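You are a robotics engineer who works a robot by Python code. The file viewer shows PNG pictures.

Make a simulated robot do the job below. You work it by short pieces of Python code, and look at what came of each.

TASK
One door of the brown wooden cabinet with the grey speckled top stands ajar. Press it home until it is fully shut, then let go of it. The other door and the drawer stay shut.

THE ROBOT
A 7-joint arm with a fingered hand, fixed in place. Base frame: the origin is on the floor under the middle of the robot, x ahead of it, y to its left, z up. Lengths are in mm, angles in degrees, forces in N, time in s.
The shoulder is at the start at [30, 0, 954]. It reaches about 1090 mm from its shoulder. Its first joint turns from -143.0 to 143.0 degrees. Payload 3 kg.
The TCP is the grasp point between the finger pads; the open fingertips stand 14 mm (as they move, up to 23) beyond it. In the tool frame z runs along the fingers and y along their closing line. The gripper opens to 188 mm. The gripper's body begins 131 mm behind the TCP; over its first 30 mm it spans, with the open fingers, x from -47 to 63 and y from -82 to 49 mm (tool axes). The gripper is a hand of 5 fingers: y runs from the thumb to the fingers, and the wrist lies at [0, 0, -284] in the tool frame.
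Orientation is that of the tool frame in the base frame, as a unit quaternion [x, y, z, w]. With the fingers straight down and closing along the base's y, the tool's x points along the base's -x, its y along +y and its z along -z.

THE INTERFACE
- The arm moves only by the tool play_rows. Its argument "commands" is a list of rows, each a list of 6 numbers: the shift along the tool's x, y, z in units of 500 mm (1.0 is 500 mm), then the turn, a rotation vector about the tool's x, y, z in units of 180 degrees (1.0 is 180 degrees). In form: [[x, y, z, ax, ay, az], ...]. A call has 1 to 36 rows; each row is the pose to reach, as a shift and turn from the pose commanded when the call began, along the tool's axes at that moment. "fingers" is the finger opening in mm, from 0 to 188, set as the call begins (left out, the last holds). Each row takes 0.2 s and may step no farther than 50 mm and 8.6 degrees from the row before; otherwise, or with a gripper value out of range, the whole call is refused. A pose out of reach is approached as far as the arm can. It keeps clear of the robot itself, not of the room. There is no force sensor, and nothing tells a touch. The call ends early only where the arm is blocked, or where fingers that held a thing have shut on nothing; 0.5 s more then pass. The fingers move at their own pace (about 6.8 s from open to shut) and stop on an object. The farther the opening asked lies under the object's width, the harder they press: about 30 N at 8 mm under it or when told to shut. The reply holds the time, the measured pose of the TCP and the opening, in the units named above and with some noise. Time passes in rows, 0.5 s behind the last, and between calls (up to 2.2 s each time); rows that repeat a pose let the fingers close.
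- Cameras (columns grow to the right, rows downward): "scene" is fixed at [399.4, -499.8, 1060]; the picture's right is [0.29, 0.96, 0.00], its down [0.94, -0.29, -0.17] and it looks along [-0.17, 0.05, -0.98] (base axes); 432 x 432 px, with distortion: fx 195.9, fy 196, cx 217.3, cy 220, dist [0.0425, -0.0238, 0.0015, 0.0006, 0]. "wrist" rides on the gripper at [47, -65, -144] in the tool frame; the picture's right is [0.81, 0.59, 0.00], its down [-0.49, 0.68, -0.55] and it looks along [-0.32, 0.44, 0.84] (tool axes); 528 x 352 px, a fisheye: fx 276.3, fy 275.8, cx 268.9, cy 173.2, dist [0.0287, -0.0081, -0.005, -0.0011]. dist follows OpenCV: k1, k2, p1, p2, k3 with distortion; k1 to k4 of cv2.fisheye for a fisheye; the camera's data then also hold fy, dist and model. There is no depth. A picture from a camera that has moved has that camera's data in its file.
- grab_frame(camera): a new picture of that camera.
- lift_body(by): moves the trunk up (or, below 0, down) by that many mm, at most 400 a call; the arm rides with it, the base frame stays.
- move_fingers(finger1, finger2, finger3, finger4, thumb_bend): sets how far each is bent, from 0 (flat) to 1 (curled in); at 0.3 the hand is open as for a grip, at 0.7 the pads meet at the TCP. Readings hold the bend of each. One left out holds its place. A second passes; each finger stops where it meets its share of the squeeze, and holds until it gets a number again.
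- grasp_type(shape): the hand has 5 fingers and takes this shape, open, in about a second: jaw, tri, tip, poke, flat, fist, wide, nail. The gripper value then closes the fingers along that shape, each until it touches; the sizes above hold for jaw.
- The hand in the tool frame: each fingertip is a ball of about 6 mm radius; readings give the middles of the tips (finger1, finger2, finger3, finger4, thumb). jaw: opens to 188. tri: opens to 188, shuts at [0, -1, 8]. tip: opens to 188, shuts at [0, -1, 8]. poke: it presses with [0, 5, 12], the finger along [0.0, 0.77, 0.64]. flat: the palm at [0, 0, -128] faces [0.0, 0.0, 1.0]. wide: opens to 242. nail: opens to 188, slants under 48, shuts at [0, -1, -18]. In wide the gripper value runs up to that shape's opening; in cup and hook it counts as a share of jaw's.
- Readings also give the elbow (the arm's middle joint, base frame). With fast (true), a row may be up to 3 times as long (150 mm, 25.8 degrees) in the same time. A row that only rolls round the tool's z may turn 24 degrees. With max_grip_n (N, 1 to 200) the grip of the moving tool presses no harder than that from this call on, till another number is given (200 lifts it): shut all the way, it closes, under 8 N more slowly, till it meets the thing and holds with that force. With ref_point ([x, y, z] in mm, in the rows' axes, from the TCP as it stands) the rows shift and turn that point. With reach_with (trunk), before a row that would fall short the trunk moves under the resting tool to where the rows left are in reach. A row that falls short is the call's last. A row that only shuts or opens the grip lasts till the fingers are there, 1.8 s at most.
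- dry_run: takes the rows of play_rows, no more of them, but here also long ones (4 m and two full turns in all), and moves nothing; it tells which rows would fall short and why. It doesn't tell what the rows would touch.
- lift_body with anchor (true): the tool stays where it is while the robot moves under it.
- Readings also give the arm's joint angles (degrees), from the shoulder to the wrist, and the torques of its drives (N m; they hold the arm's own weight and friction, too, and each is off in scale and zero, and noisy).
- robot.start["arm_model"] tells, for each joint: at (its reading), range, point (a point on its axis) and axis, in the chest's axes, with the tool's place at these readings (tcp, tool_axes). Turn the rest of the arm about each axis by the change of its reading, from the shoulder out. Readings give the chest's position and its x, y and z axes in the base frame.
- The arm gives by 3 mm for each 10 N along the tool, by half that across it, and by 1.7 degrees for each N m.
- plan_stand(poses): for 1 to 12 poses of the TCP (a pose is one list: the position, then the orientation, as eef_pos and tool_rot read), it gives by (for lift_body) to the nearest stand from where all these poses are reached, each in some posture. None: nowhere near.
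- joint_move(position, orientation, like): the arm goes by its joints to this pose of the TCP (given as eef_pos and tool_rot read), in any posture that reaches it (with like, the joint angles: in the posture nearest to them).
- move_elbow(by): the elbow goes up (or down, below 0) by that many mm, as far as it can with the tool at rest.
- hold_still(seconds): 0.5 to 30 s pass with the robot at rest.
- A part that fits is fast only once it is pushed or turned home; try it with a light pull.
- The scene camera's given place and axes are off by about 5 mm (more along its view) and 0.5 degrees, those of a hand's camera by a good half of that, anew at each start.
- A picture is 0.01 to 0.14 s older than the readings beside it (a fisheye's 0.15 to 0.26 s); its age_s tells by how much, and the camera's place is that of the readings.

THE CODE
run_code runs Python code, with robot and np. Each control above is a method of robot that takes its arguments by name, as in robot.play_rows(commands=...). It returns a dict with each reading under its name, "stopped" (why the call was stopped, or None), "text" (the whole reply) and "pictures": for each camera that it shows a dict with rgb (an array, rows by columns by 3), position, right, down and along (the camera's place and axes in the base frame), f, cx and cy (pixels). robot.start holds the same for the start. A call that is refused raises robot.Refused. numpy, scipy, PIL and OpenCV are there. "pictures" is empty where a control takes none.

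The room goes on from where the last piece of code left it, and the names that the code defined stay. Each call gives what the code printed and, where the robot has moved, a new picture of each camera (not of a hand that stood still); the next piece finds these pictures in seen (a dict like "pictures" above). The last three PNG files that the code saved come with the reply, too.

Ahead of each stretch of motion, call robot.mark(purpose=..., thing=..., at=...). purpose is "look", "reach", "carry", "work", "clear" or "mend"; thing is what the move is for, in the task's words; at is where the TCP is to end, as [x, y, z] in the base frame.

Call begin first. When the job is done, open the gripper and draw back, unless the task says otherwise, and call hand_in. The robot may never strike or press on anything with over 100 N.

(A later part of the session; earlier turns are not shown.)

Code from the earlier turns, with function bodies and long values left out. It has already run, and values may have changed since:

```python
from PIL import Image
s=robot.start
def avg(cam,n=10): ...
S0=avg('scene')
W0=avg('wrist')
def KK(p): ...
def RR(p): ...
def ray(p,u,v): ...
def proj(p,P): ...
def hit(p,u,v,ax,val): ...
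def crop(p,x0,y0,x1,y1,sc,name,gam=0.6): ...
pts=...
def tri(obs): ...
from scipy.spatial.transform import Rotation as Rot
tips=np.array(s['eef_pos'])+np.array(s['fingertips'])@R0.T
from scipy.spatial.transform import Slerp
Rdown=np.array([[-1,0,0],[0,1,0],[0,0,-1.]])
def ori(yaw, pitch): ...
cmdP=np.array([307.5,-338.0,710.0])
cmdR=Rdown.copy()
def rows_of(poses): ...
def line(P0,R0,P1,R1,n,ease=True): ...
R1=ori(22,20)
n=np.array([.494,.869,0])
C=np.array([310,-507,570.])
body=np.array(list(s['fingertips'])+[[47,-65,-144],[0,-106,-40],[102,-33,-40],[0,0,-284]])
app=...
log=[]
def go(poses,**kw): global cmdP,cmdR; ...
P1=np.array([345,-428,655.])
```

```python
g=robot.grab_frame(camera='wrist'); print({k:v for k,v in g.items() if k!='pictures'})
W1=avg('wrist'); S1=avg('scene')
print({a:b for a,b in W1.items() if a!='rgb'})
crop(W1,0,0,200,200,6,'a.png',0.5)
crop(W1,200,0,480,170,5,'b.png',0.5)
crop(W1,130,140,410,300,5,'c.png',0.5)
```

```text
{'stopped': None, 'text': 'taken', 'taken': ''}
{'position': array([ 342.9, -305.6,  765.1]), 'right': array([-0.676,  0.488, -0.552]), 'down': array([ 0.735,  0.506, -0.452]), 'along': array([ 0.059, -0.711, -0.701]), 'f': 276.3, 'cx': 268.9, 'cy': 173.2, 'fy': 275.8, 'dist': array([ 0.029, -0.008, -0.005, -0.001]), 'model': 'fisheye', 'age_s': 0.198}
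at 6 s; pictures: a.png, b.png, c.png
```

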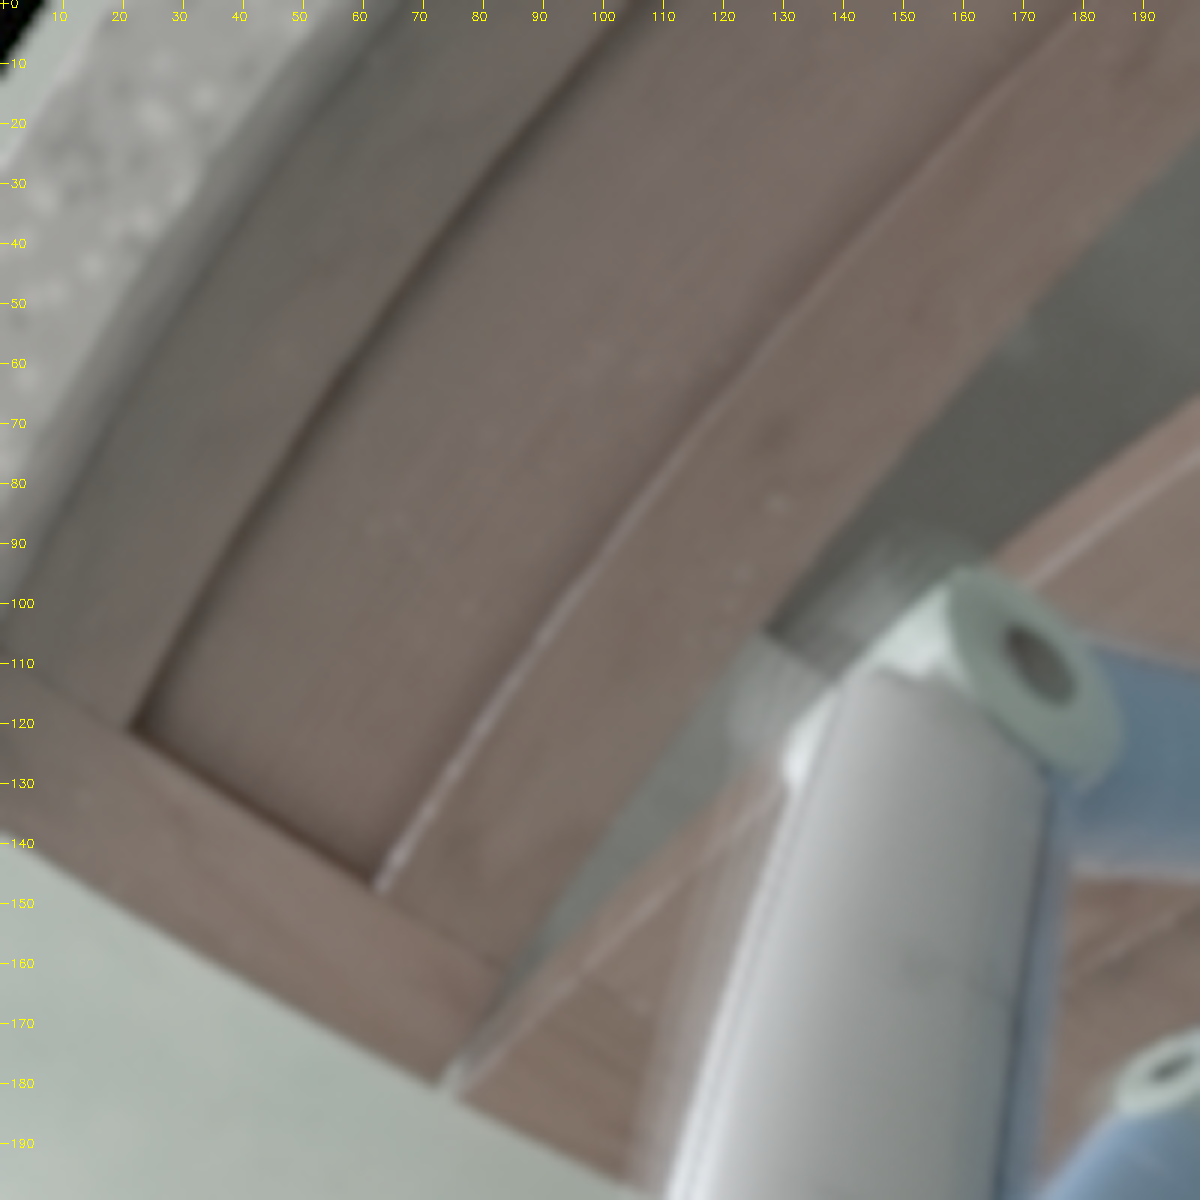

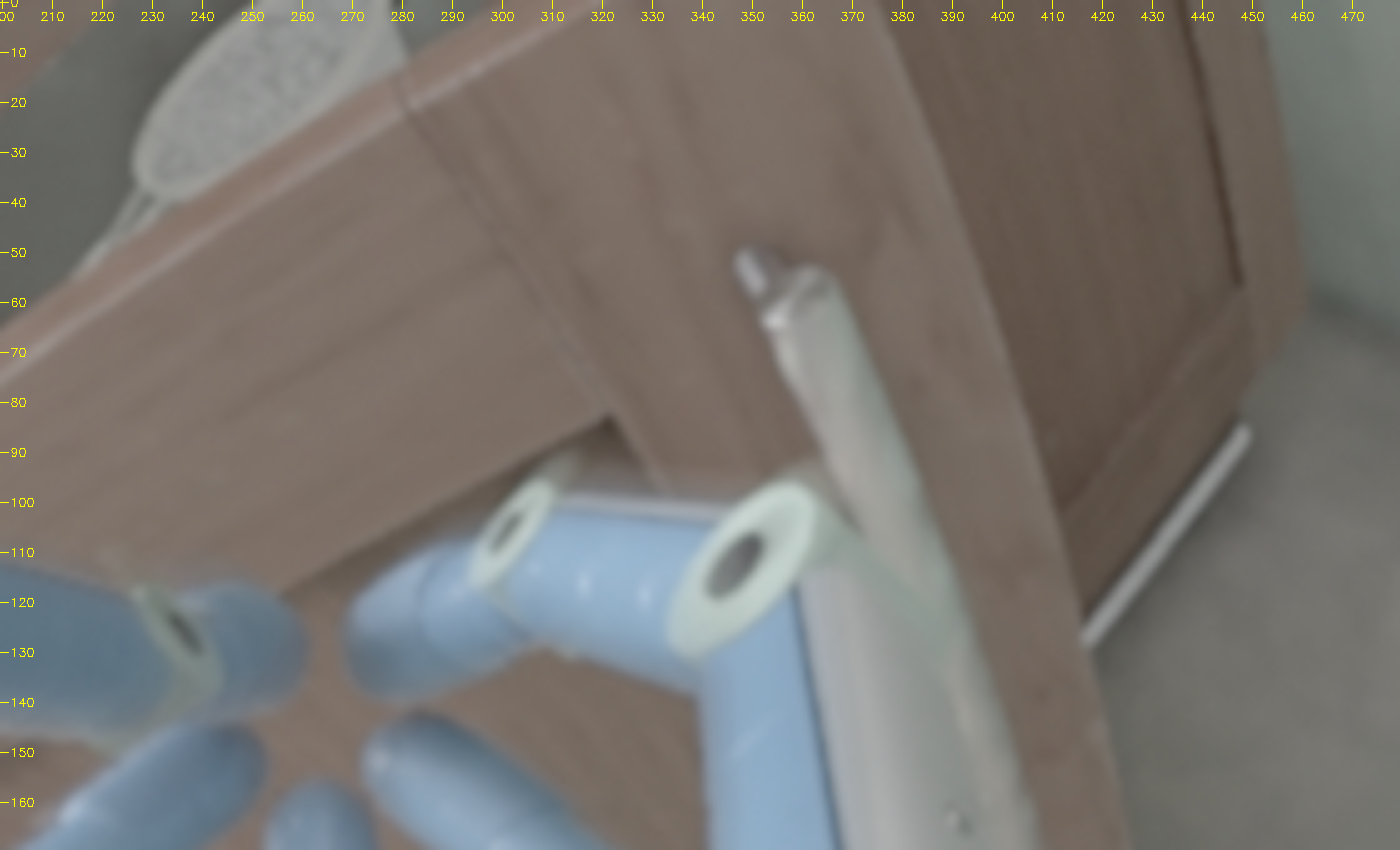

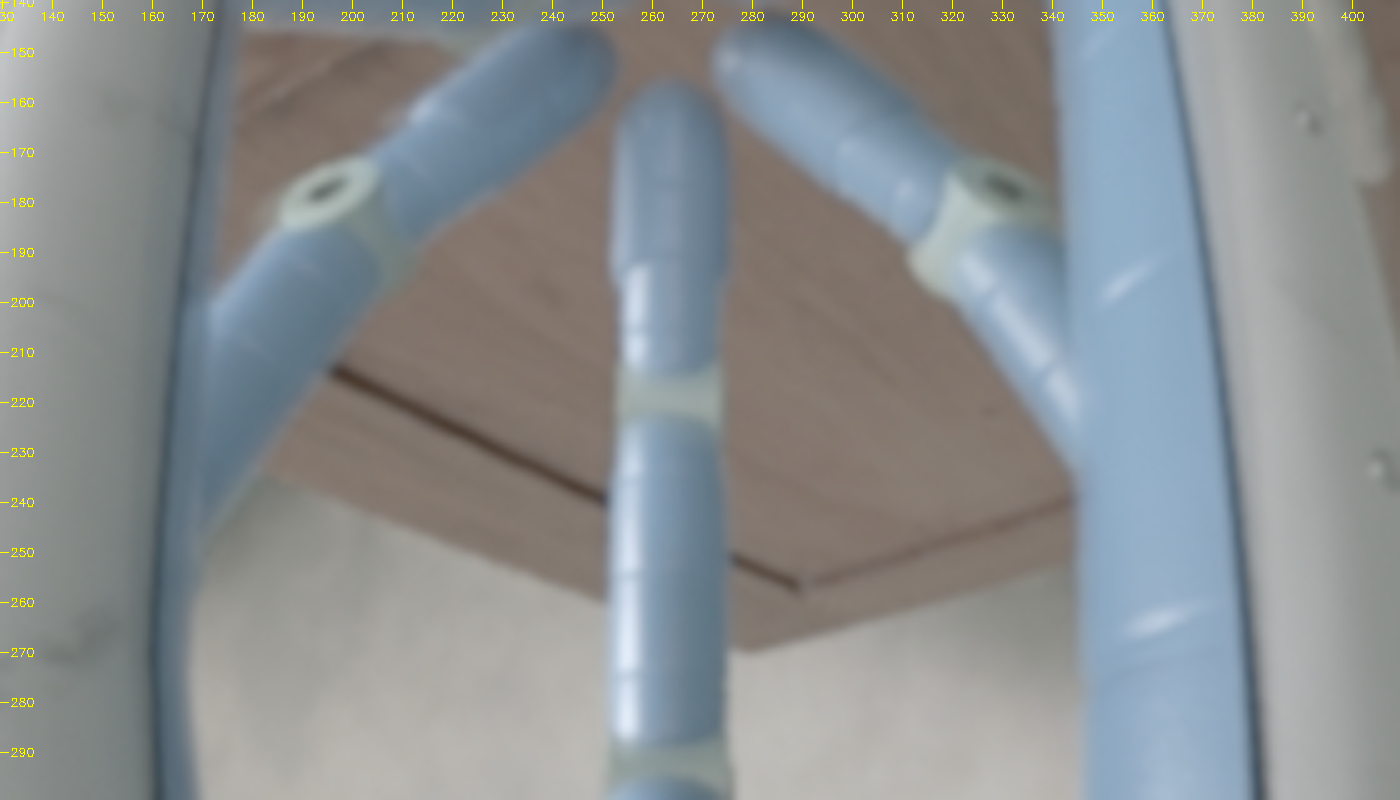

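```python
from scipy.optimize import least_squares
O={'hinge top':[('S',164,362),('W1',75,182.5)],
'hinge bot':[('S',197,295),('W1',279.5,270)],
'panel bot hinge':[('S',197.7,283),('W0',132.5,8.3),('W1',289.5,257.8)],
'panel top hinge':[('S',182,307.5),('W0',2.5,30)],
'joint2':[('S',209,184.3),('W1',280.5,21.5)],
'joint1':[('S',173,319.3),('W1',97,162.5)],
'drawer panel corner':[('S',150.7,352.7),('W1',62.5,148)],
'drawer joint':[('S',158.3,341),('W1',84.5,161)],
'h top':[('S',229.3,179),('W1',359.5,59)],
'closed panel corner':[('S',150.3,141.5),('W1',448,57)],
}
for k,o in O.items(): print(k,tri([({'S':S0,'W0':W0,'W1':W1}[c],u,v) for c,u,v in o]))
def adj(p,d):
    q=dict(p); R=RR(p); q['position']=p['position']+R@d[:3]; R2=R@Rot.from_rotvec(np.radians(d[3:])).as_matrix()
    q['right'],q['down'],q['along']=R2.T; return q
keys=list(O)
X0=np.array([tri([({'S':S0,'W0':W0,'W1':W1}[c],u,v) for c,u,v in O[k]])[0] for k in keys])
tipS=np.array([[255.5,140.3],[341,196.5],[290.3,232.5],[237.3,195.3]])
tipW=(np.array([[1112,48],[796,765],[408,560],[470,50]])-1)/3
def res(x):
    cams={'S':adj(S0,x[:6]),'W0':adj(W0,x[6:12]),'W1':adj(W1,x[6:12])}
    X=dict(zip(keys,x[12:].reshape(-1,3))); r=[x[:6]/[4,4,7,.4,.4,.4],x[6:12]/[2,2,3,.25,.25,.25]]
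    for k in keys:
        for c,u,v in O[k]: r.append((proj(cams[c],X[k])[0]-[u,v])/0.8)
    r.append((proj(cams['S'],tips[[0,2,3,4]])-tipS).ravel()/1.)
    r.append((proj(cams['W0'],tips[[0,2,3,4]])-tipW).ravel()/2.)
    r.append((X['hinge top']-X['hinge bot'])[:2]/1.5); r.append((X['joint1']-X['panel bot hinge'])[:2]/1.5); r.append((X['joint1']-X['panel top hinge'])[:2]/1.5)
    r.append([X['joint1'][2]-X['joint2'][2],X['joint1'][2]-X['hinge top'][2]])
    return np.concatenate(r)
sol=least_squares(res,np.r_[np.zeros(12),X0.ravel()],loss='soft_l1')
print(sol.x[:12],sol.cost); dS=sol.x[:6]; dW=sol.x[6:12]
for k,X in zip(keys,sol.x[12:].reshape(-1,3)): print(k,X.round(1))
```

```text
hinge top (array([ 541.402, -637.89 ,  686.712]), [1.3, 1.3])
hinge bot (array([ 531.805, -627.04 ,  203.16 ]), [0.9, 0.9])
panel bot hinge (array([ 481.964, -607.527,  243.895]), [1.0, 2.0, 1.5])
panel top hinge (array([ 480.842, -604.925,  615.198]), [2.3, 2.3])
joint2 (array([ 266.906, -476.644,  688.562]), [4.0, 4.0])
joint1 (array([ 483.697, -607.097,  684.339]), [0.2, 0.2])
drawer panel corner (array([ 508.3  , -640.247,  724.851]), [1.6, 1.6])
drawer joint (array([ 506.404, -637.704,  691.366]), [1.0, 1.0])
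h top (array([ 255.336, -428.874,  653.861]), [4.0, 4.0])
closed panel corner (array([-172.562, -647.131,  232.518]), [5.8, 5.8])
[-4.055  1.671  5.421 -0.399 -0.053  0.227  2.051  0.491 -0.408 -0.027
  0.023 -0.091] 8.925218289069992
hinge top [ 543.3 -643.   683.2]
hinge bot [ 542.8 -642.8  168.6]
panel bot hinge [ 484.9 -611.5  232. ]
panel top hinge [ 484.5 -610.5  609.3]
joint2 [ 267.  -481.7  683.4]
joint1 [ 484.8 -611.   682.9]
drawer panel corner [ 509.5 -644.7  722.7]
drawer joint [ 508.  -642.6  688.5]
h top [ 254.7 -432.9  647.3]
closed panel corner [-172.1 -649.9  226.7]
at 6 s; pictures: none, as the robot has not moved
```

```python
Sc=adj(S0,dS); Wc=adj(W1,dW)
for k in ['dr post1','dr post2','drawer bot b','drawer bot c','closed edge meet top','closed bot meet','ch post1 base']: print(k,hit(Sc,*pts[k],1,-645).round(0))
zh=hit(Sc,*pts['dr post2'],1,-645)[2]
for k in ['dr end1','dr end2']: print(k,hit(Sc,*pts[k],2,zh).round(0), hit(Sc,*pts[k],2,zh-14).round(0))
for k in ['drawer bot a','drawer bot b','drawer bot c']: print(k,hit(Sc,*pts[k],2,688).round(1))
for k in ['closed bot meet','closed bot far']: print(k,hit(Sc,*pts[k],2,168).round(1))
print('free corner',hit(Sc,*pts['top free outer'],2,683))
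o=cmdR.T@(Wc['position']-cmdP); d=cmdR.T@ray(Wc,173,110); print('thumb knuckle',o+d*(8-o[0])/d[0])
d=cmdR.T@ray(Wc,236,125); print('thumb dip',o+d*(7-o[0])/d[0])
H=np.array([543.3,-644.,0])
def tcp_at(th,r=265,z=650,lead=15.6):
    t=np.radians(th); return H+np.array([-r*np.cos(t)+lead*np.sin(t), r*np.sin(t)+lead*np.cos(t), z])
def push_path():
    P=[]
    for f in [.12,.35,.6,.82]: P.append((cmdP+(tcp_at(30.3)-cmdP)*f,ori(22,20)))
    for th in [30.3,28,25.5,23,20.5,18,15.5,13,10.5,8.2,6.2,4.5,3,2]:
        P.append((tcp_at(th),ori(22*th/30.3,20)))
    return P
pp=push_path()
print(pp[-1][0]); print(robot.dry_run(commands=rows_of(pp))['text'])
```

```text
dr post1 [  71. -645.  756.]
dr post2 [ 230. -645.  756.]
drawer bot b [ 368. -645.  684.]
drawer bot c [ 209. -645.  687.]
closed edge meet top [ 156. -645.  599.]
closed bot meet [ 153. -645.  183.]
ch post1 base [ 109. -645.  618.]
dr end1 [  47. -606.  756.] [  30. -611.  742.]
dr end2 [ 249. -606.  756.] [ 242. -611.  742.]
drawer bot a [ 508.1 -643.2  688. ]
drawer bot b [ 368.2 -643.3  688. ]
drawer bot c [ 209.9 -644.7  688. ]
closed bot meet [ 148.3 -647.5  168. ]
closed bot far [-239.3 -644.8  168. ]
free corner [ 207.356 -449.545  683.   ]
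thumb knuckle [  8.    -58.471 -63.84 ]
thumb dip [  7.    -31.684 -24.807]
[ 279.006 -619.161  650.   ]
every row is in reach
fingertips at the last pose, as now bent (base frame): [[268.0, -628.0, 652.0], [274.0, -624.0, 642.0], [285.0, -624.0, 641.0], [289.0, -628.0, 651.0], [279.0, -630.0, 657.0]]
at 6 s; pictures: scene, wrist
```

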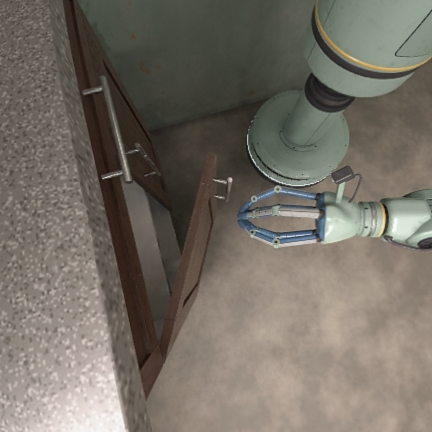

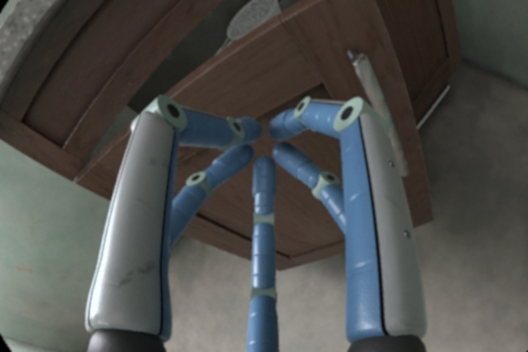

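```python
robot.mark(purpose='work',thing='the ajar cabinet door',at=tcp_at(0).round(1).tolist())
r=go(pp)
```

```text
clock: 10.6
eef_pos: [280.3, -620.1, 650.3]
tool_rot: [0.009, 0.818, -0.575, -0.006]
grip_width: 2.3
shape: jaw
bend: [0.69, 0.7, 0.69, 0.69, 0.69]
fingertips: [[8.2, -3.5, 8.3], [4.1, 5.6, 8.2], [-4.3, 6.7, 7.6], [-7.6, -3.0, 8.6], [0.1, -7.8, 7.0]]
joint angles: [67.4, 33.0, -14.5, 19.7, -125.7, 23.9, -5.5]
joint torques: [1.11, -14.42, 1.29, -0.09, 0.02, 1.22, 0.02]
elbow: [269.3, -290.6, 960.2]
joints allow a turn about the tool's z of: [200.0, -170.0]
trunk travel left (down, up): [-62.0, 428.0]
chest position: [-0.0, 0.1, 1041.7]
chest axes: [[1.0, 0.0, -0.0001], [0.0, 1.0, -0.0001], [0.0001, 0.0001, 1.0]]
stopped None err [ 1.294 -0.939  0.3  ] rot err [-0.21  -0.026  0.213]
at 11 s; pictures: scene, wrist
```

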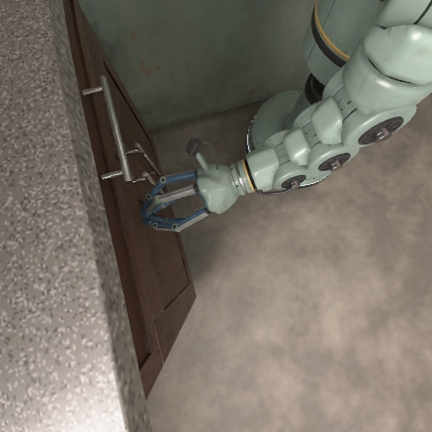

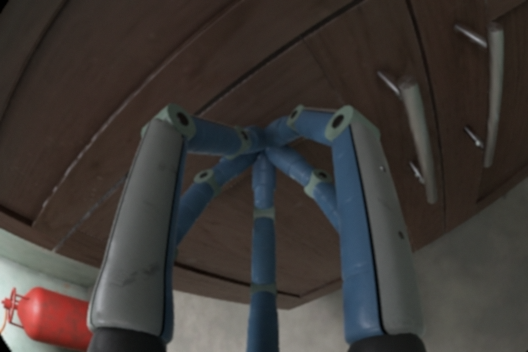

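```python
W2=avg('wrist'); S2=avg('scene')
crop(S2,95,130,215,250,10,'a.png',0.5)
crop(S2,105,230,225,380,8,'b.png',0.5)
crop(W2,270,0,528,280,4,'c.png',0.5)
```

```text
at 11 s; pictures: a.png, b.png, c.png
```

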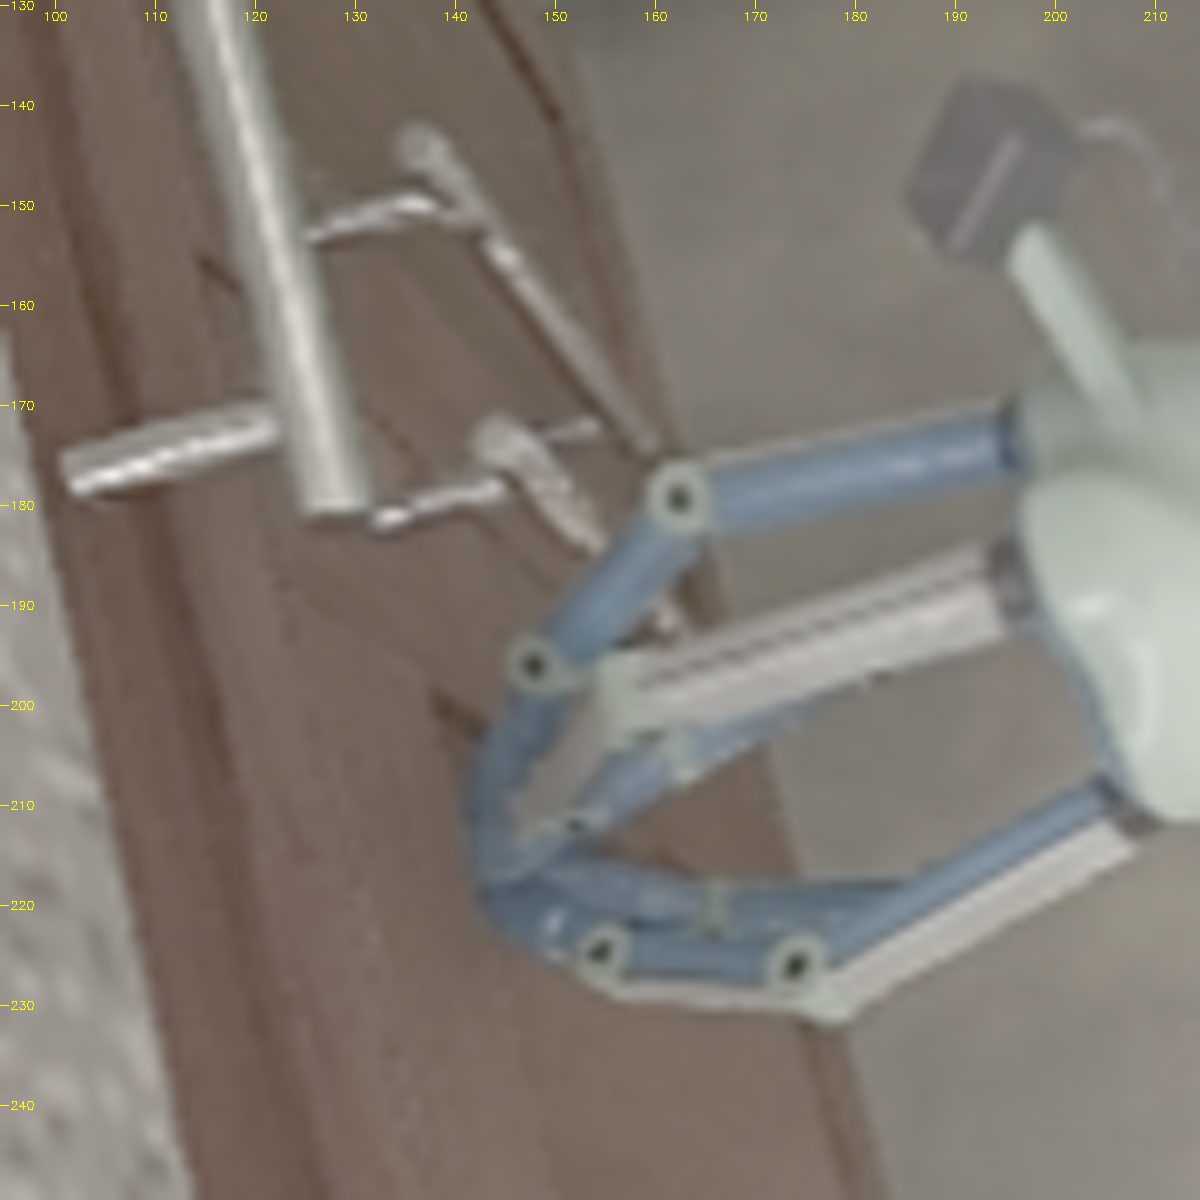

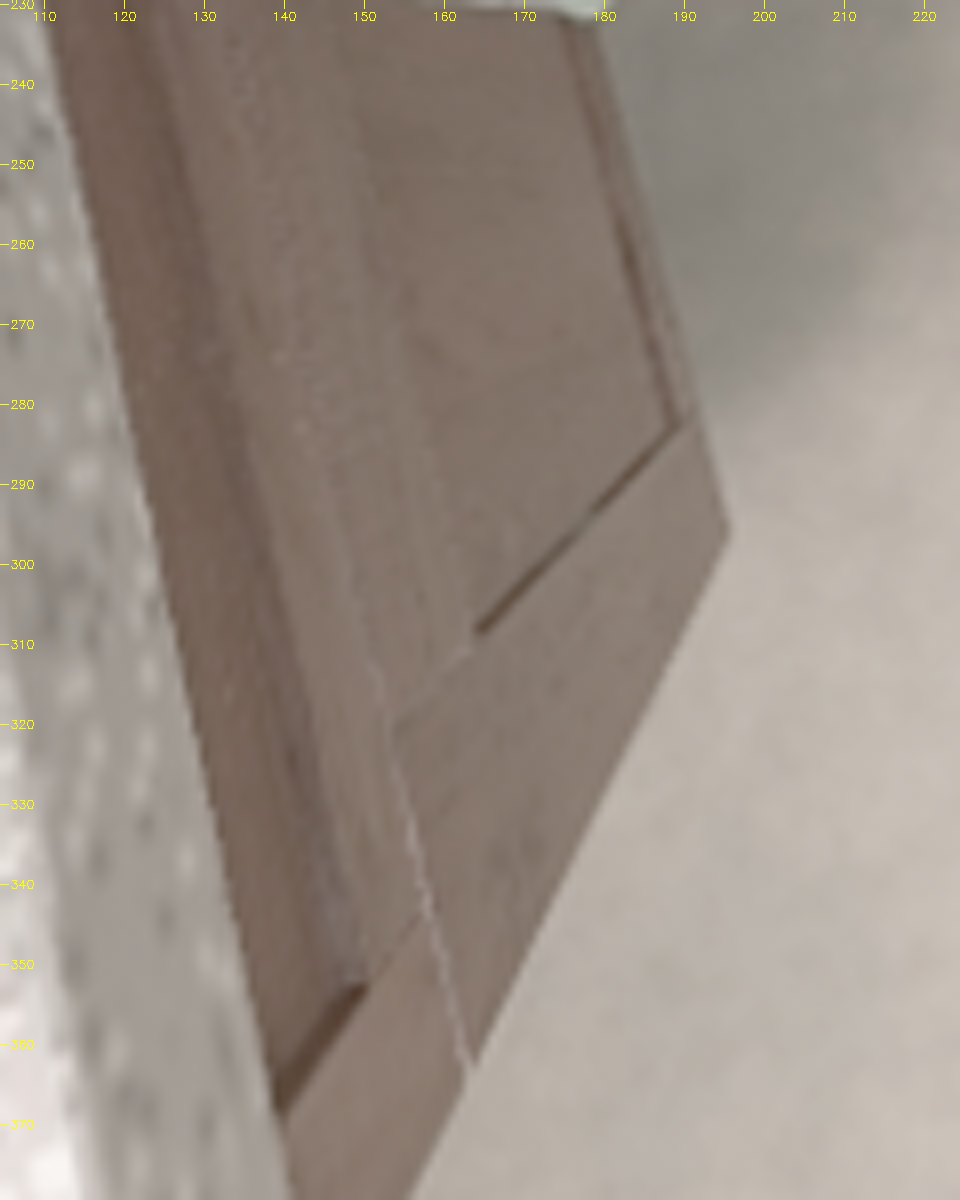

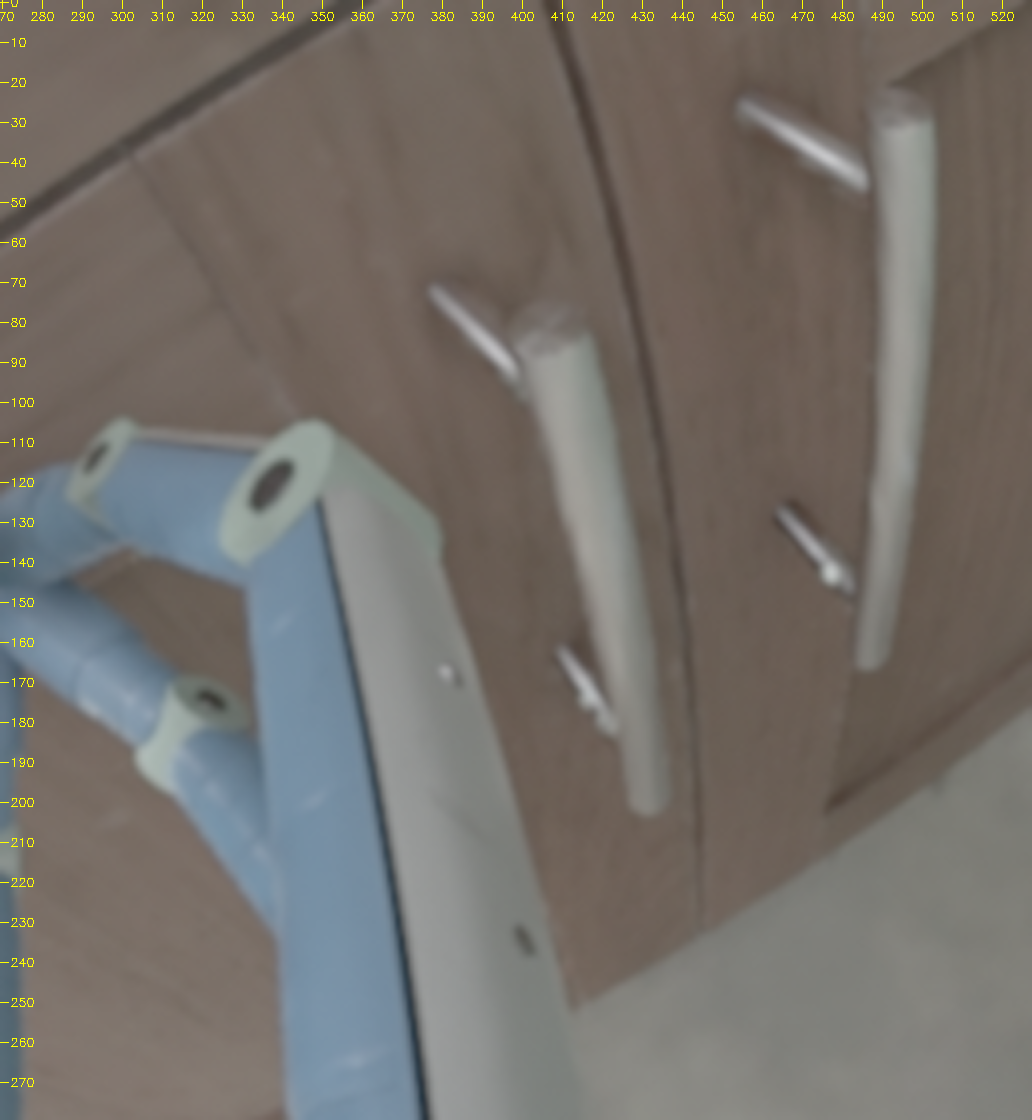

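```python
W2c=adj(W2,dW)
for nm,sp,wp in [('top this',(144.5,173.7),(407,81.5)),('top other',(136.5,144.2),(494.7,26.3)),('post this',(131.7,181.5),(377.5,71)),('post other',(125,153.2),(454.5,25))]:
    print(nm,tri([(Sc,*sp),(W2c,*wp)]))
for nm,sp,wp in [('top this',(144.5,173.7),(407,81.5)),('top other',(136.5,144.2),(494.7,26.3))]:
    print(nm,hit(Sc,*sp,2,647),hit(W2c,*wp,2,647))
for wp in [(431.5,202),(487.5,165.5)]: print(hit(W2c,*wp,2,470))
R=Rot.from_quat(r['tool_rot']).as_matrix(); T=np.array(r['eef_pos'])+np.array(r['fingertips'])@R.T; print(T, proj(Sc,T))
print('hinge bot',tri([(Sc,196,296),(W2c,290,309)]))
```

```text
top this (array([ 189.965, -604.852,  653.147]), [0.9, 0.9])
top other (array([ 120.113, -604.943,  653.768]), [0.4, 0.4])
post this (array([ 192.816, -639.337,  639.638]), [0.6, 0.6])
post other (array([ 125.484, -637.918,  640.659]), [0.8, 0.8])
top this [ 187.727 -606.169  647.   ] [ 186.592 -611.188  647.   ]
top other [ 114.994 -606.545  647.   ] [ 113.477 -611.354  647.   ]
[ 188.593 -611.577  470.   ]
[ 111.994 -611.249  470.   ]
[[ 271.907 -628.915  650.779]
 [ 276.079 -625.83   642.252]
 [ 284.498 -625.075  641.425]
 [ 287.701 -629.37   650.215]
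 [ 279.998 -629.323  655.269]] [[142.744 212.433]
 [146.134 214.667]
 [147.557 218.344]
 [144.408 219.648]
 [142.646 215.713]]
hinge bot (array([ 544.508, -647.75 ,  156.213]), [0.9, 0.9])
at 11 s; pictures: none, as the robot has not moved
```

```python
Pp=np.array([278.5,-628.5,650.])
robot.mark(purpose='work',thing='the ajar cabinet door',at=Pp.tolist())
r=go(line(cmdP,cmdR,Pp,ori(0,20),3,ease=False))
```

```text
clock: 11.7
eef_pos: [278.9, -628.8, 651.3]
tool_rot: [0.001, 0.819, -0.574, 0.0]
grip_width: 6.9
shape: jaw
bend: [0.69, 0.67, 0.69, 0.68, 0.67]
fingertips: [[7.0, -2.0, 9.2], [6.4, 10.2, 8.8], [-4.3, 6.7, 7.6], [-8.6, -2.9, 9.4], [-0.2, -9.7, 7.7]]
joint angles: [68.8, 33.0, -14.2, 19.6, -128.8, 23.7, -5.8]
joint torques: [0.6, -14.19, 1.22, -0.12, -0.03, 1.12, 0.01]
elbow: [260.6, -295.8, 963.9]
joints allow a turn about the tool's z of: [200.0, -170.0]
trunk travel left (down, up): [-62.0, 428.0]
chest position: [-0.1, 0.0, 1041.7]
chest axes: [[1.0, 0.0, 0.0], [0.0, 1.0, 0.0], [0.0, 0.0, 1.0]]
stopped None err [ 0.4 -0.3  1.3] rot err [-0.05  -0.066 -0.094]
at 12 s; pictures: scene, wrist
```

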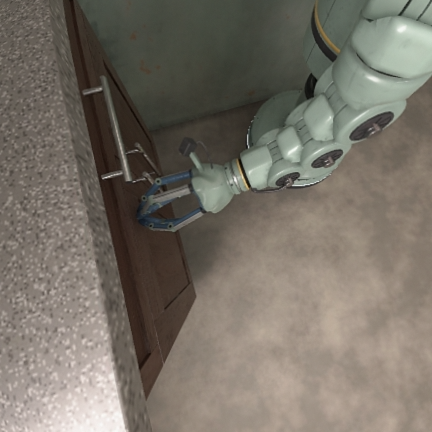

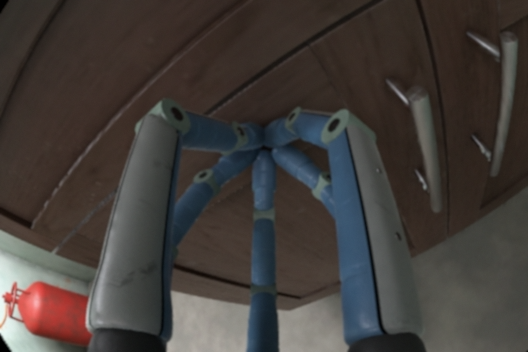

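```python
W3=avg('wrist'); S3=avg('scene')
crop(S3,95,130,215,250,10,'a.png',0.5)
crop(W3,270,0,528,280,4,'c.png',0.5)
D=dict(S3); D['rgb']=128+3*(S3['rgb']-S2['rgb'])
crop(D,95,130,245,380,5,'b.png',1)
```

```text
at 16 s; pictures: a.png, c.png, b.png
```

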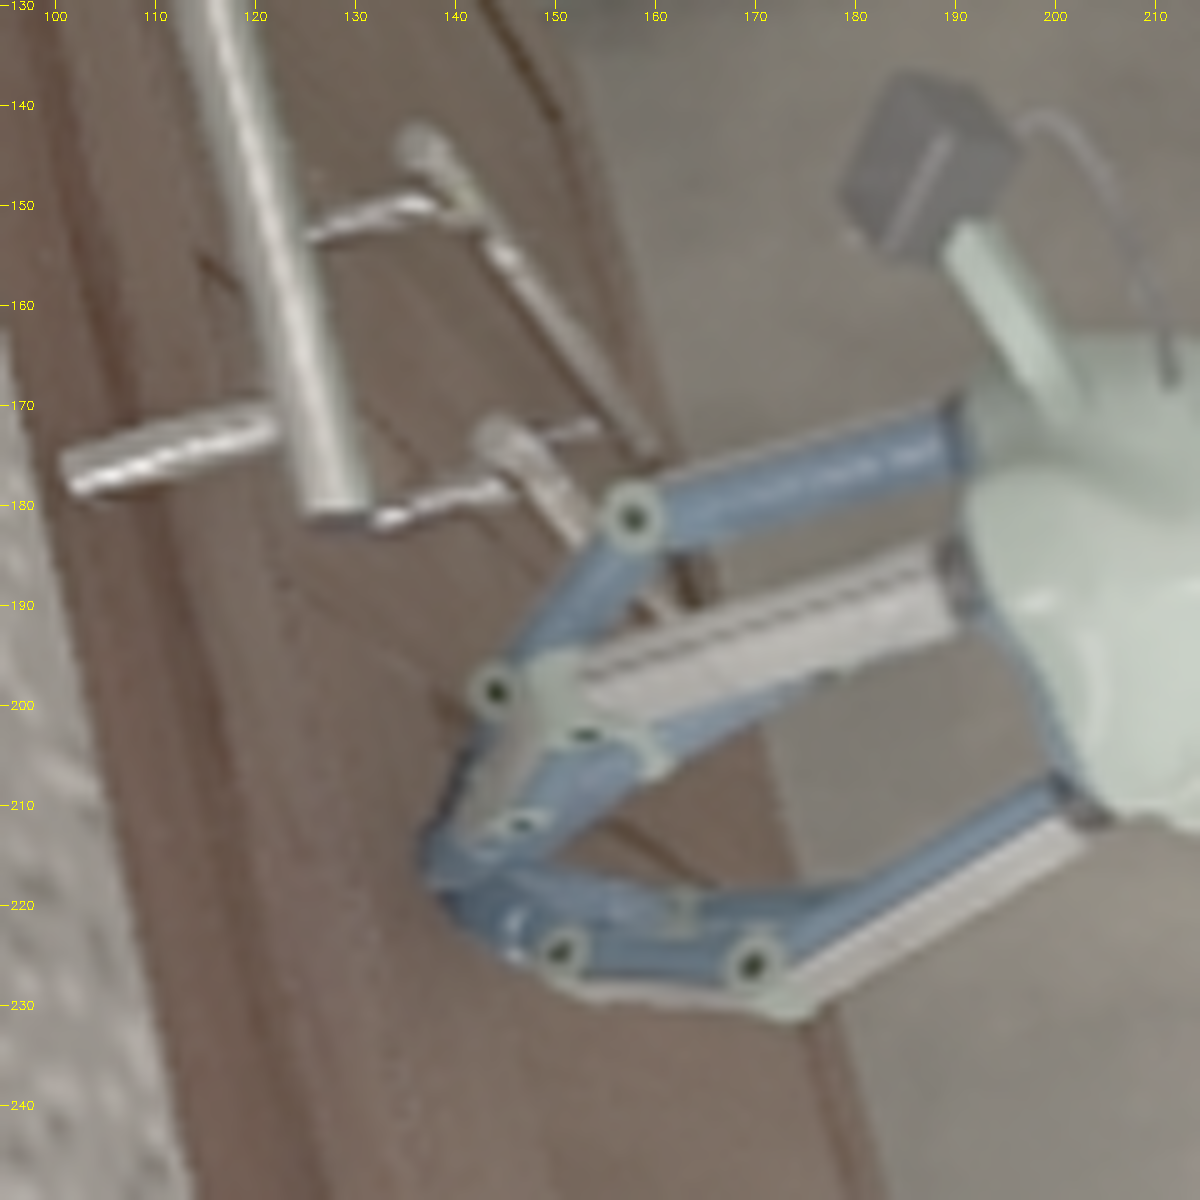

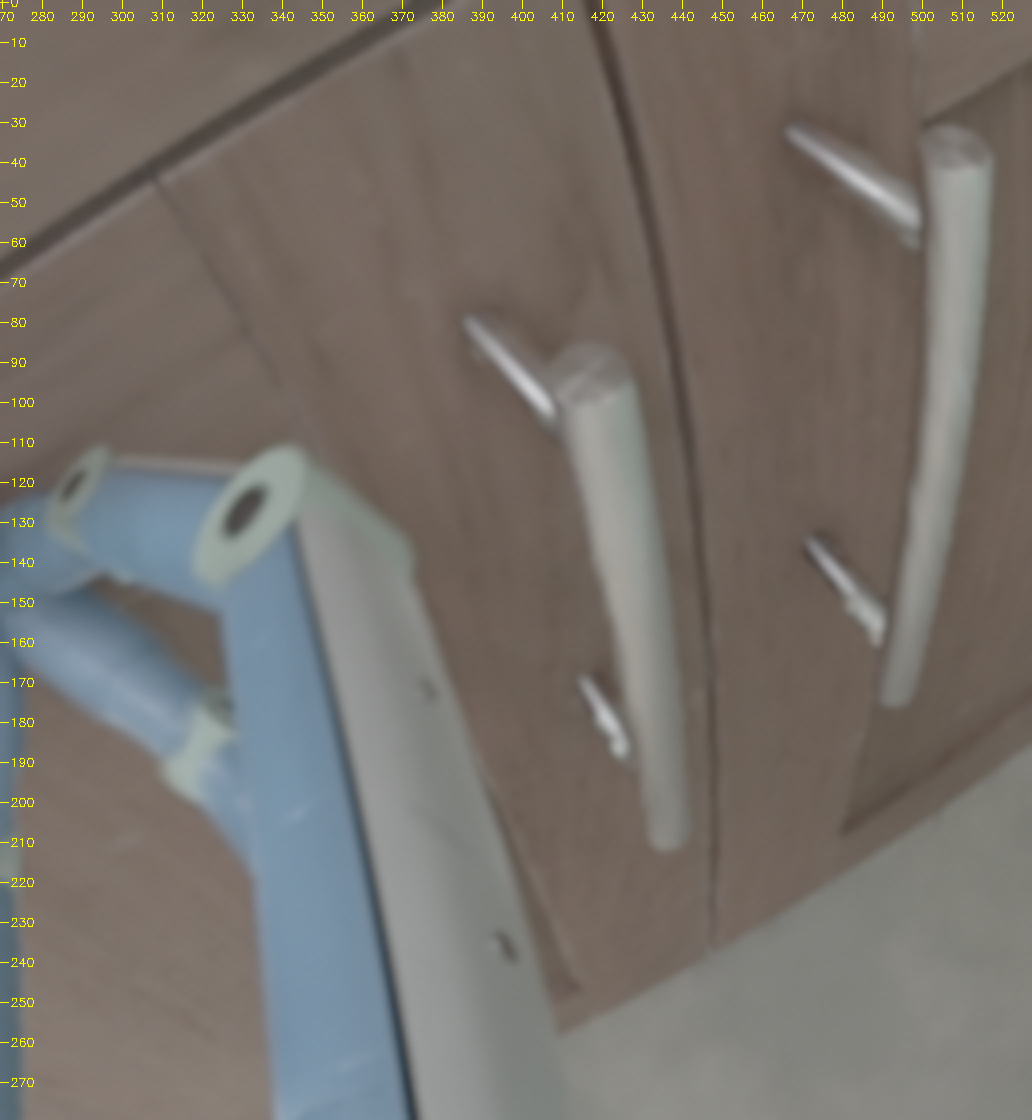

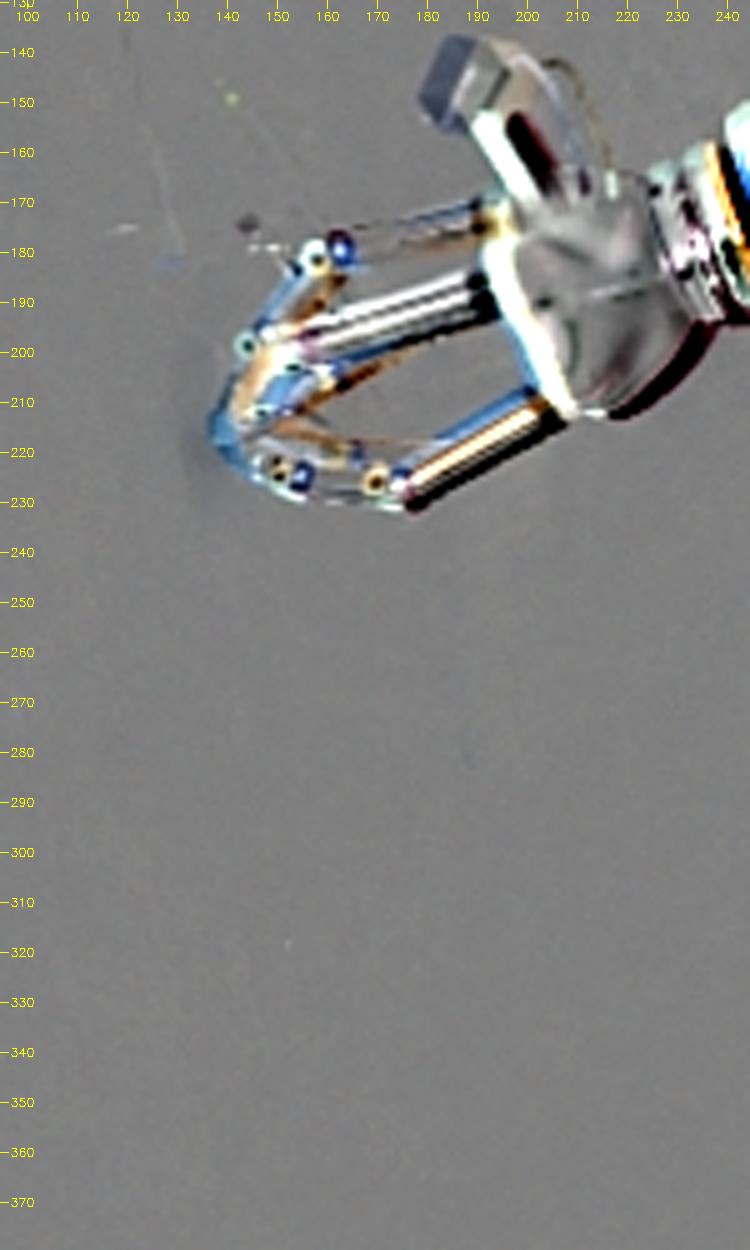

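```python
Pp=np.array([278.5,-632.5,650.])
robot.mark(purpose='work',thing='the ajar cabinet door',at=Pp.tolist())
r=go(line(cmdP,cmdR,Pp,ori(0,20),2,ease=False))
S4=avg('scene',4)
D=dict(S4); D['rgb']=128+3*(S4['rgb']-S3['rgb'])
crop(D,95,130,245,380,5,'b.png',1)
```

```text
clock: 16.8
eef_pos: [277.8, -633.7, 650.9]
tool_rot: [0.0, 0.819, -0.574, -0.001]
grip_width: 13.8
shape: jaw
bend: [0.71, 0.69, 0.69, 0.7, 0.66]
fingertips: [[3.0, -1.2, 6.4], [6.2, 9.4, 6.2], [-4.9, 7.1, 6.5], [-5.1, -2.1, 8.2], [-0.2, -11.1, 4.9]]
joint angles: [69.0, 33.1, -13.9, 19.4, -129.4, 23.6, -6.4]
joint torques: [1.03, -15.08, 1.71, -0.77, 0.14, 1.27, 0.0]
elbow: [260.9, -297.7, 960.8]
joints allow a turn about the tool's z of: [200.0, -170.0]
trunk travel left (down, up): [-62.0, 428.0]
chest position: [-0.1, 0.0, 1041.7]
chest axes: [[1.0, 0.0, 0.0], [0.0, 1.0, 0.0], [0.0, 0.0, 1.0]]
stopped None err [-0.7 -1.2  0.9] rot err [-0.05   0.094 -0.066]
at 17 s; pictures: scene, wrist, b.png
```

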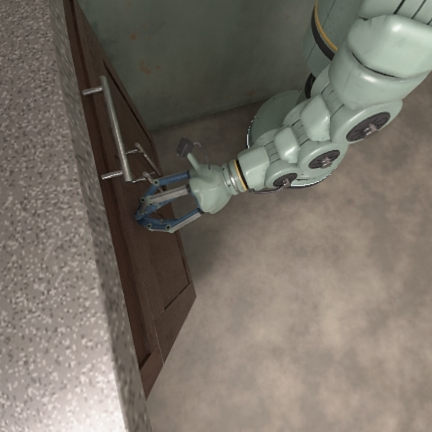

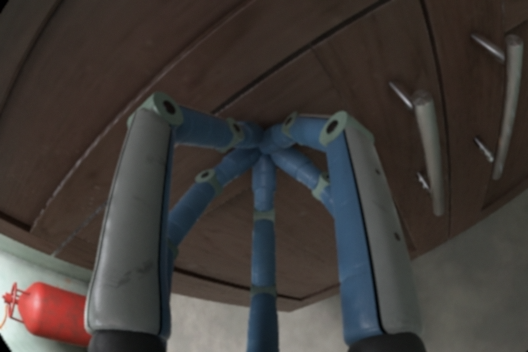

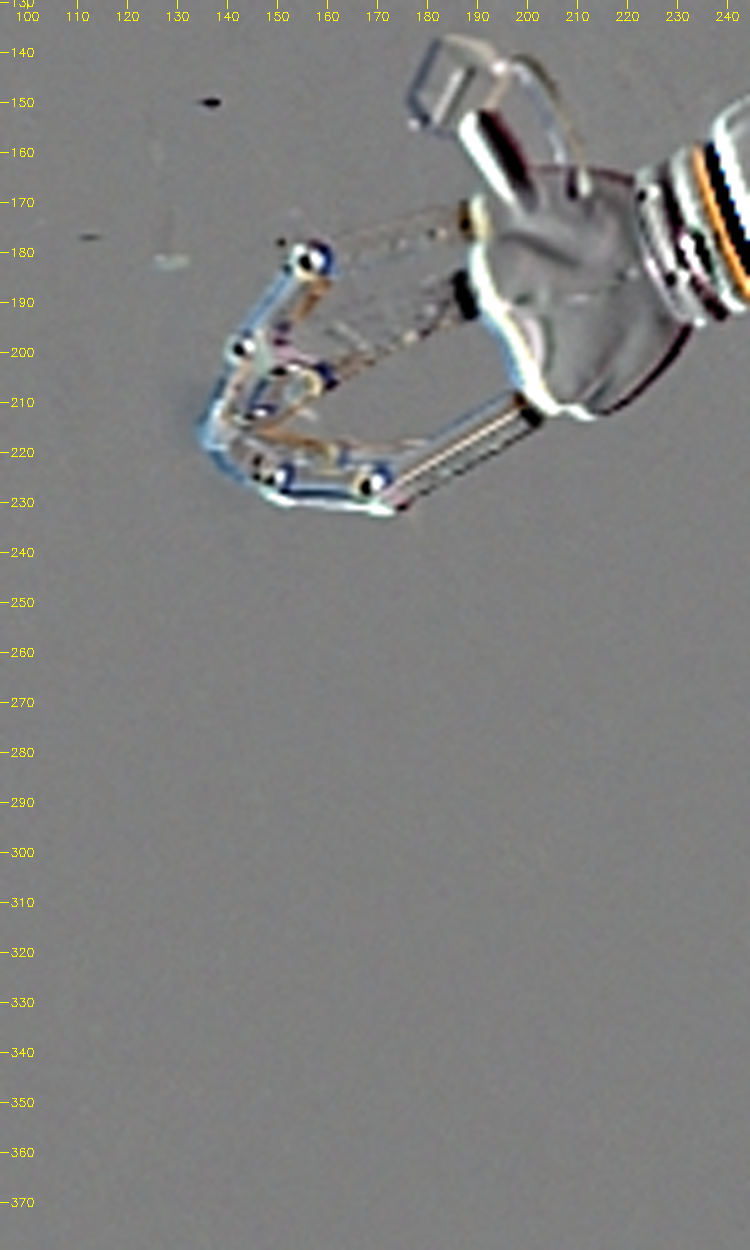

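```python
Pe=np.array([310,-455,665.])
back=line(cmdP,cmdR,Pe,cmdR,9)
t=robot.dry_run(commands=rows_of(back))['text']; print(t)
if t.startswith('every row'):
    robot.mark(purpose='clear',thing='the shut cabinet door',at=Pe.tolist())
    r=go(back,fingers=188)
```

```text
every row is in reach
fingertips at the last pose, as now bent (base frame): [[307.0, -463.0, 664.0], [304.0, -458.0, 655.0], [315.0, -460.0, 657.0], [317.0, -462.0, 665.0], [310.0, -464.0, 675.0]]
clock: 21.7
eef_pos: [309.3, -456.0, 667.1]
tool_rot: [0.0, 0.819, -0.574, 0.0]
grip_width: 187.2
shape: jaw
bend: [0.3, 0.3, 0.3, 0.3, 0.3]
fingertips: [[95.6, -31.0, 8.2], [59.6, 80.6, 8.5], [-58.4, 80.6, 8.1], [-95.6, -31.0, 7.2], [-0.2, -100.3, 8.5]]
joint angles: [48.5, 31.3, -24.0, 24.7, -94.0, 24.5, 11.9]
joint torques: [0.35, -11.42, 1.89, 2.19, 0.59, 1.14, -0.05]
elbow: [346.4, -128.9, 976.2]
joints allow a turn about the tool's z of: [170.0, -190.0]
trunk travel left (down, up): [-62.0, 428.0]
chest position: [-0.1, 0.0, 1041.7]
chest axes: [[1.0, 0.0, 0.0], [0.0, 1.0, 0.0], [0.0, 0.0, 1.0]]
stopped None err [-0.7 -1.   2.1] rot err [-0.05  0.   -0.  ]
at 22 s; pictures: scene, wrist
```

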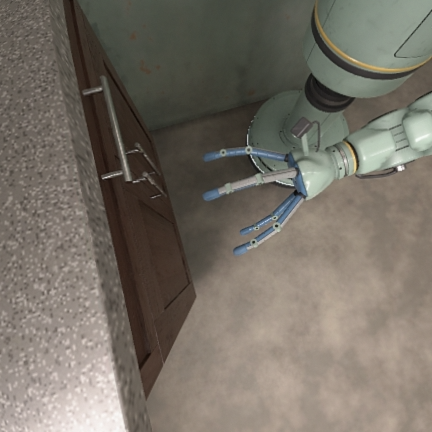

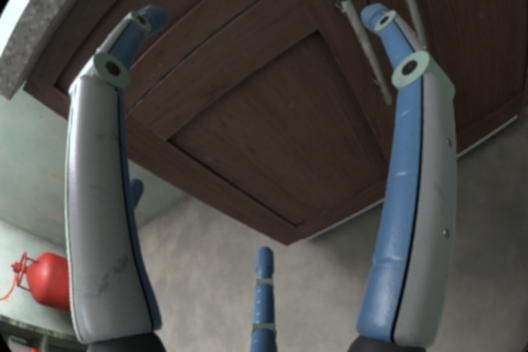

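```python
S5=avg('scene')
a=crop(S5,70,60,210,380,4,'a.png',0.5)
D=dict(S5); D['rgb']=128+3*(S5['rgb']-S4['rgb']); b=crop(D,70,60,210,380,4,'a.png',1)
D['rgb']=128+3*(S5['rgb']-S0['rgb']); c=crop(D,70,60,210,380,4,'a.png',1)
Image.fromarray(np.hstack([a,b,c])).save('a.png')
```

```text
at 22 s; pictures: a.png
```

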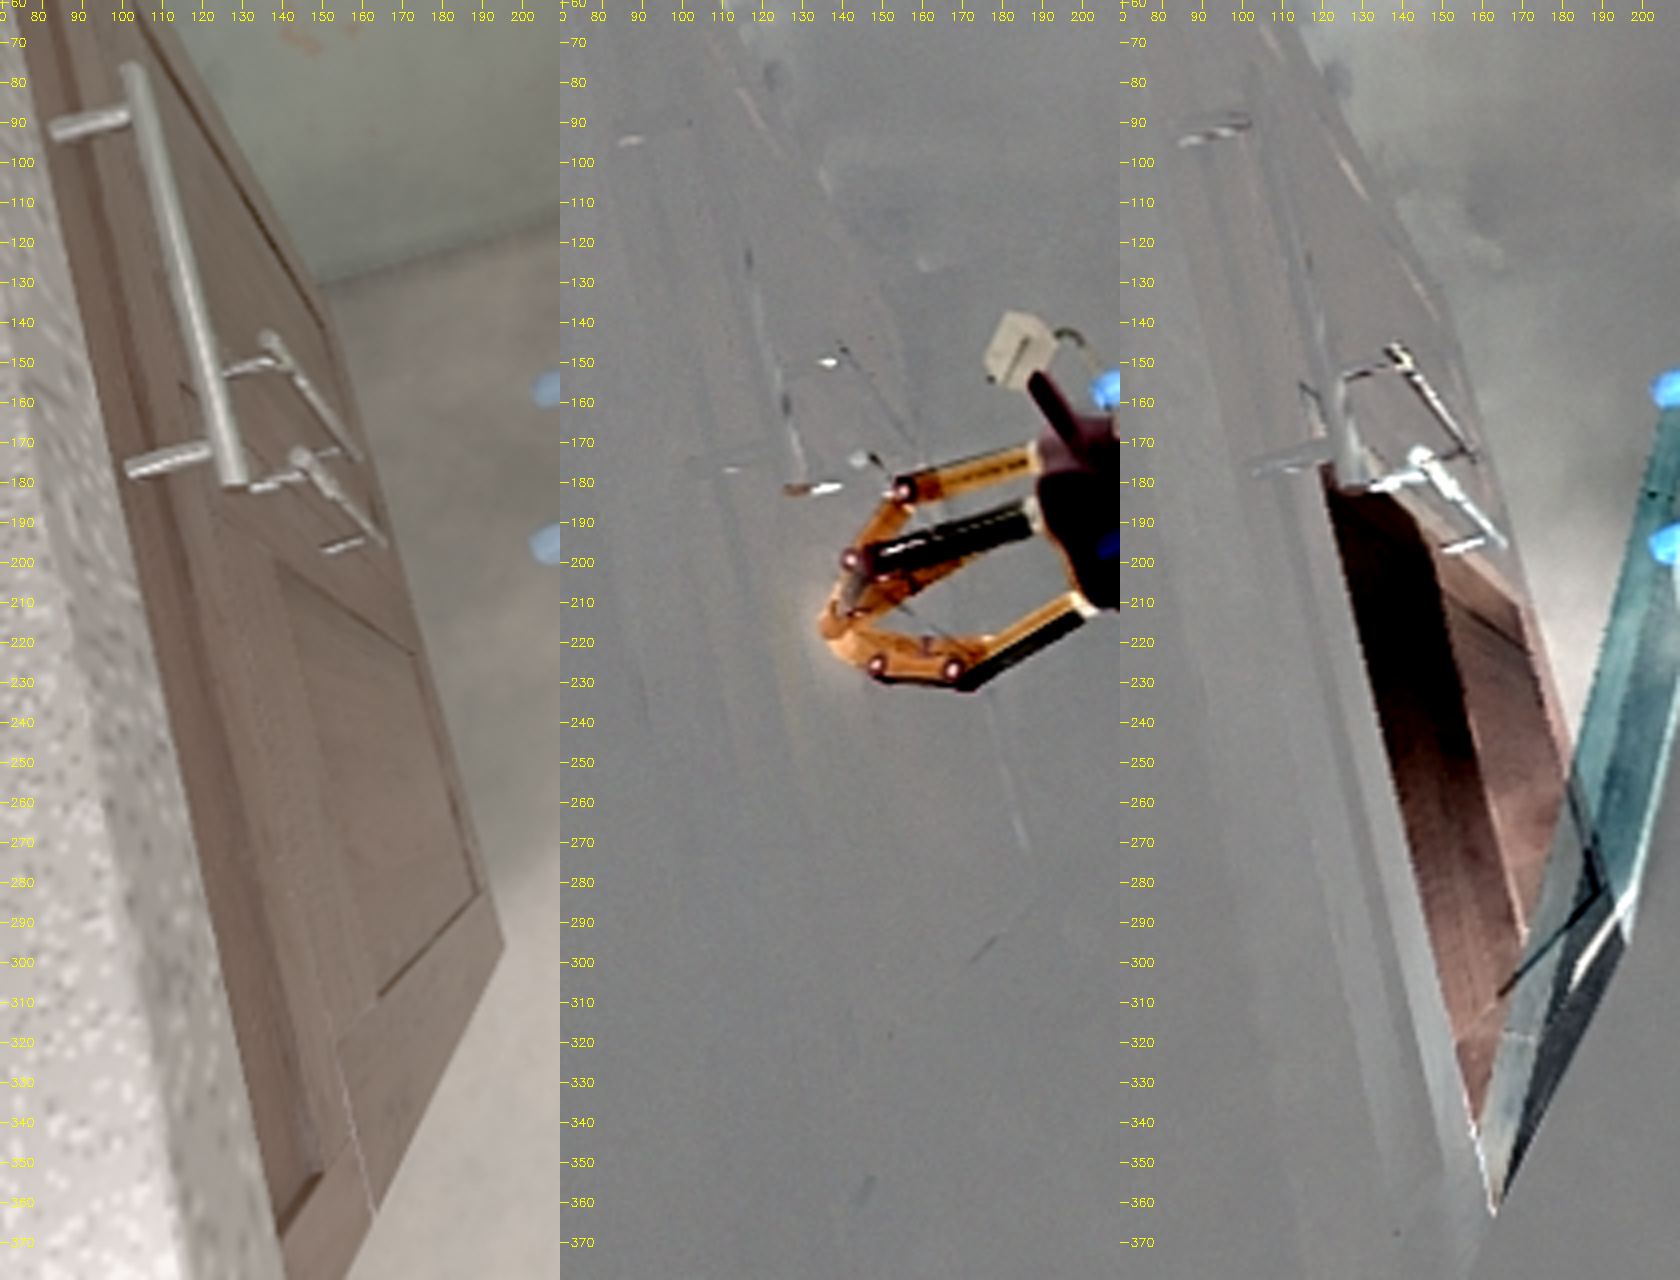

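Request:
hand_in()

```text
Handed in.
```

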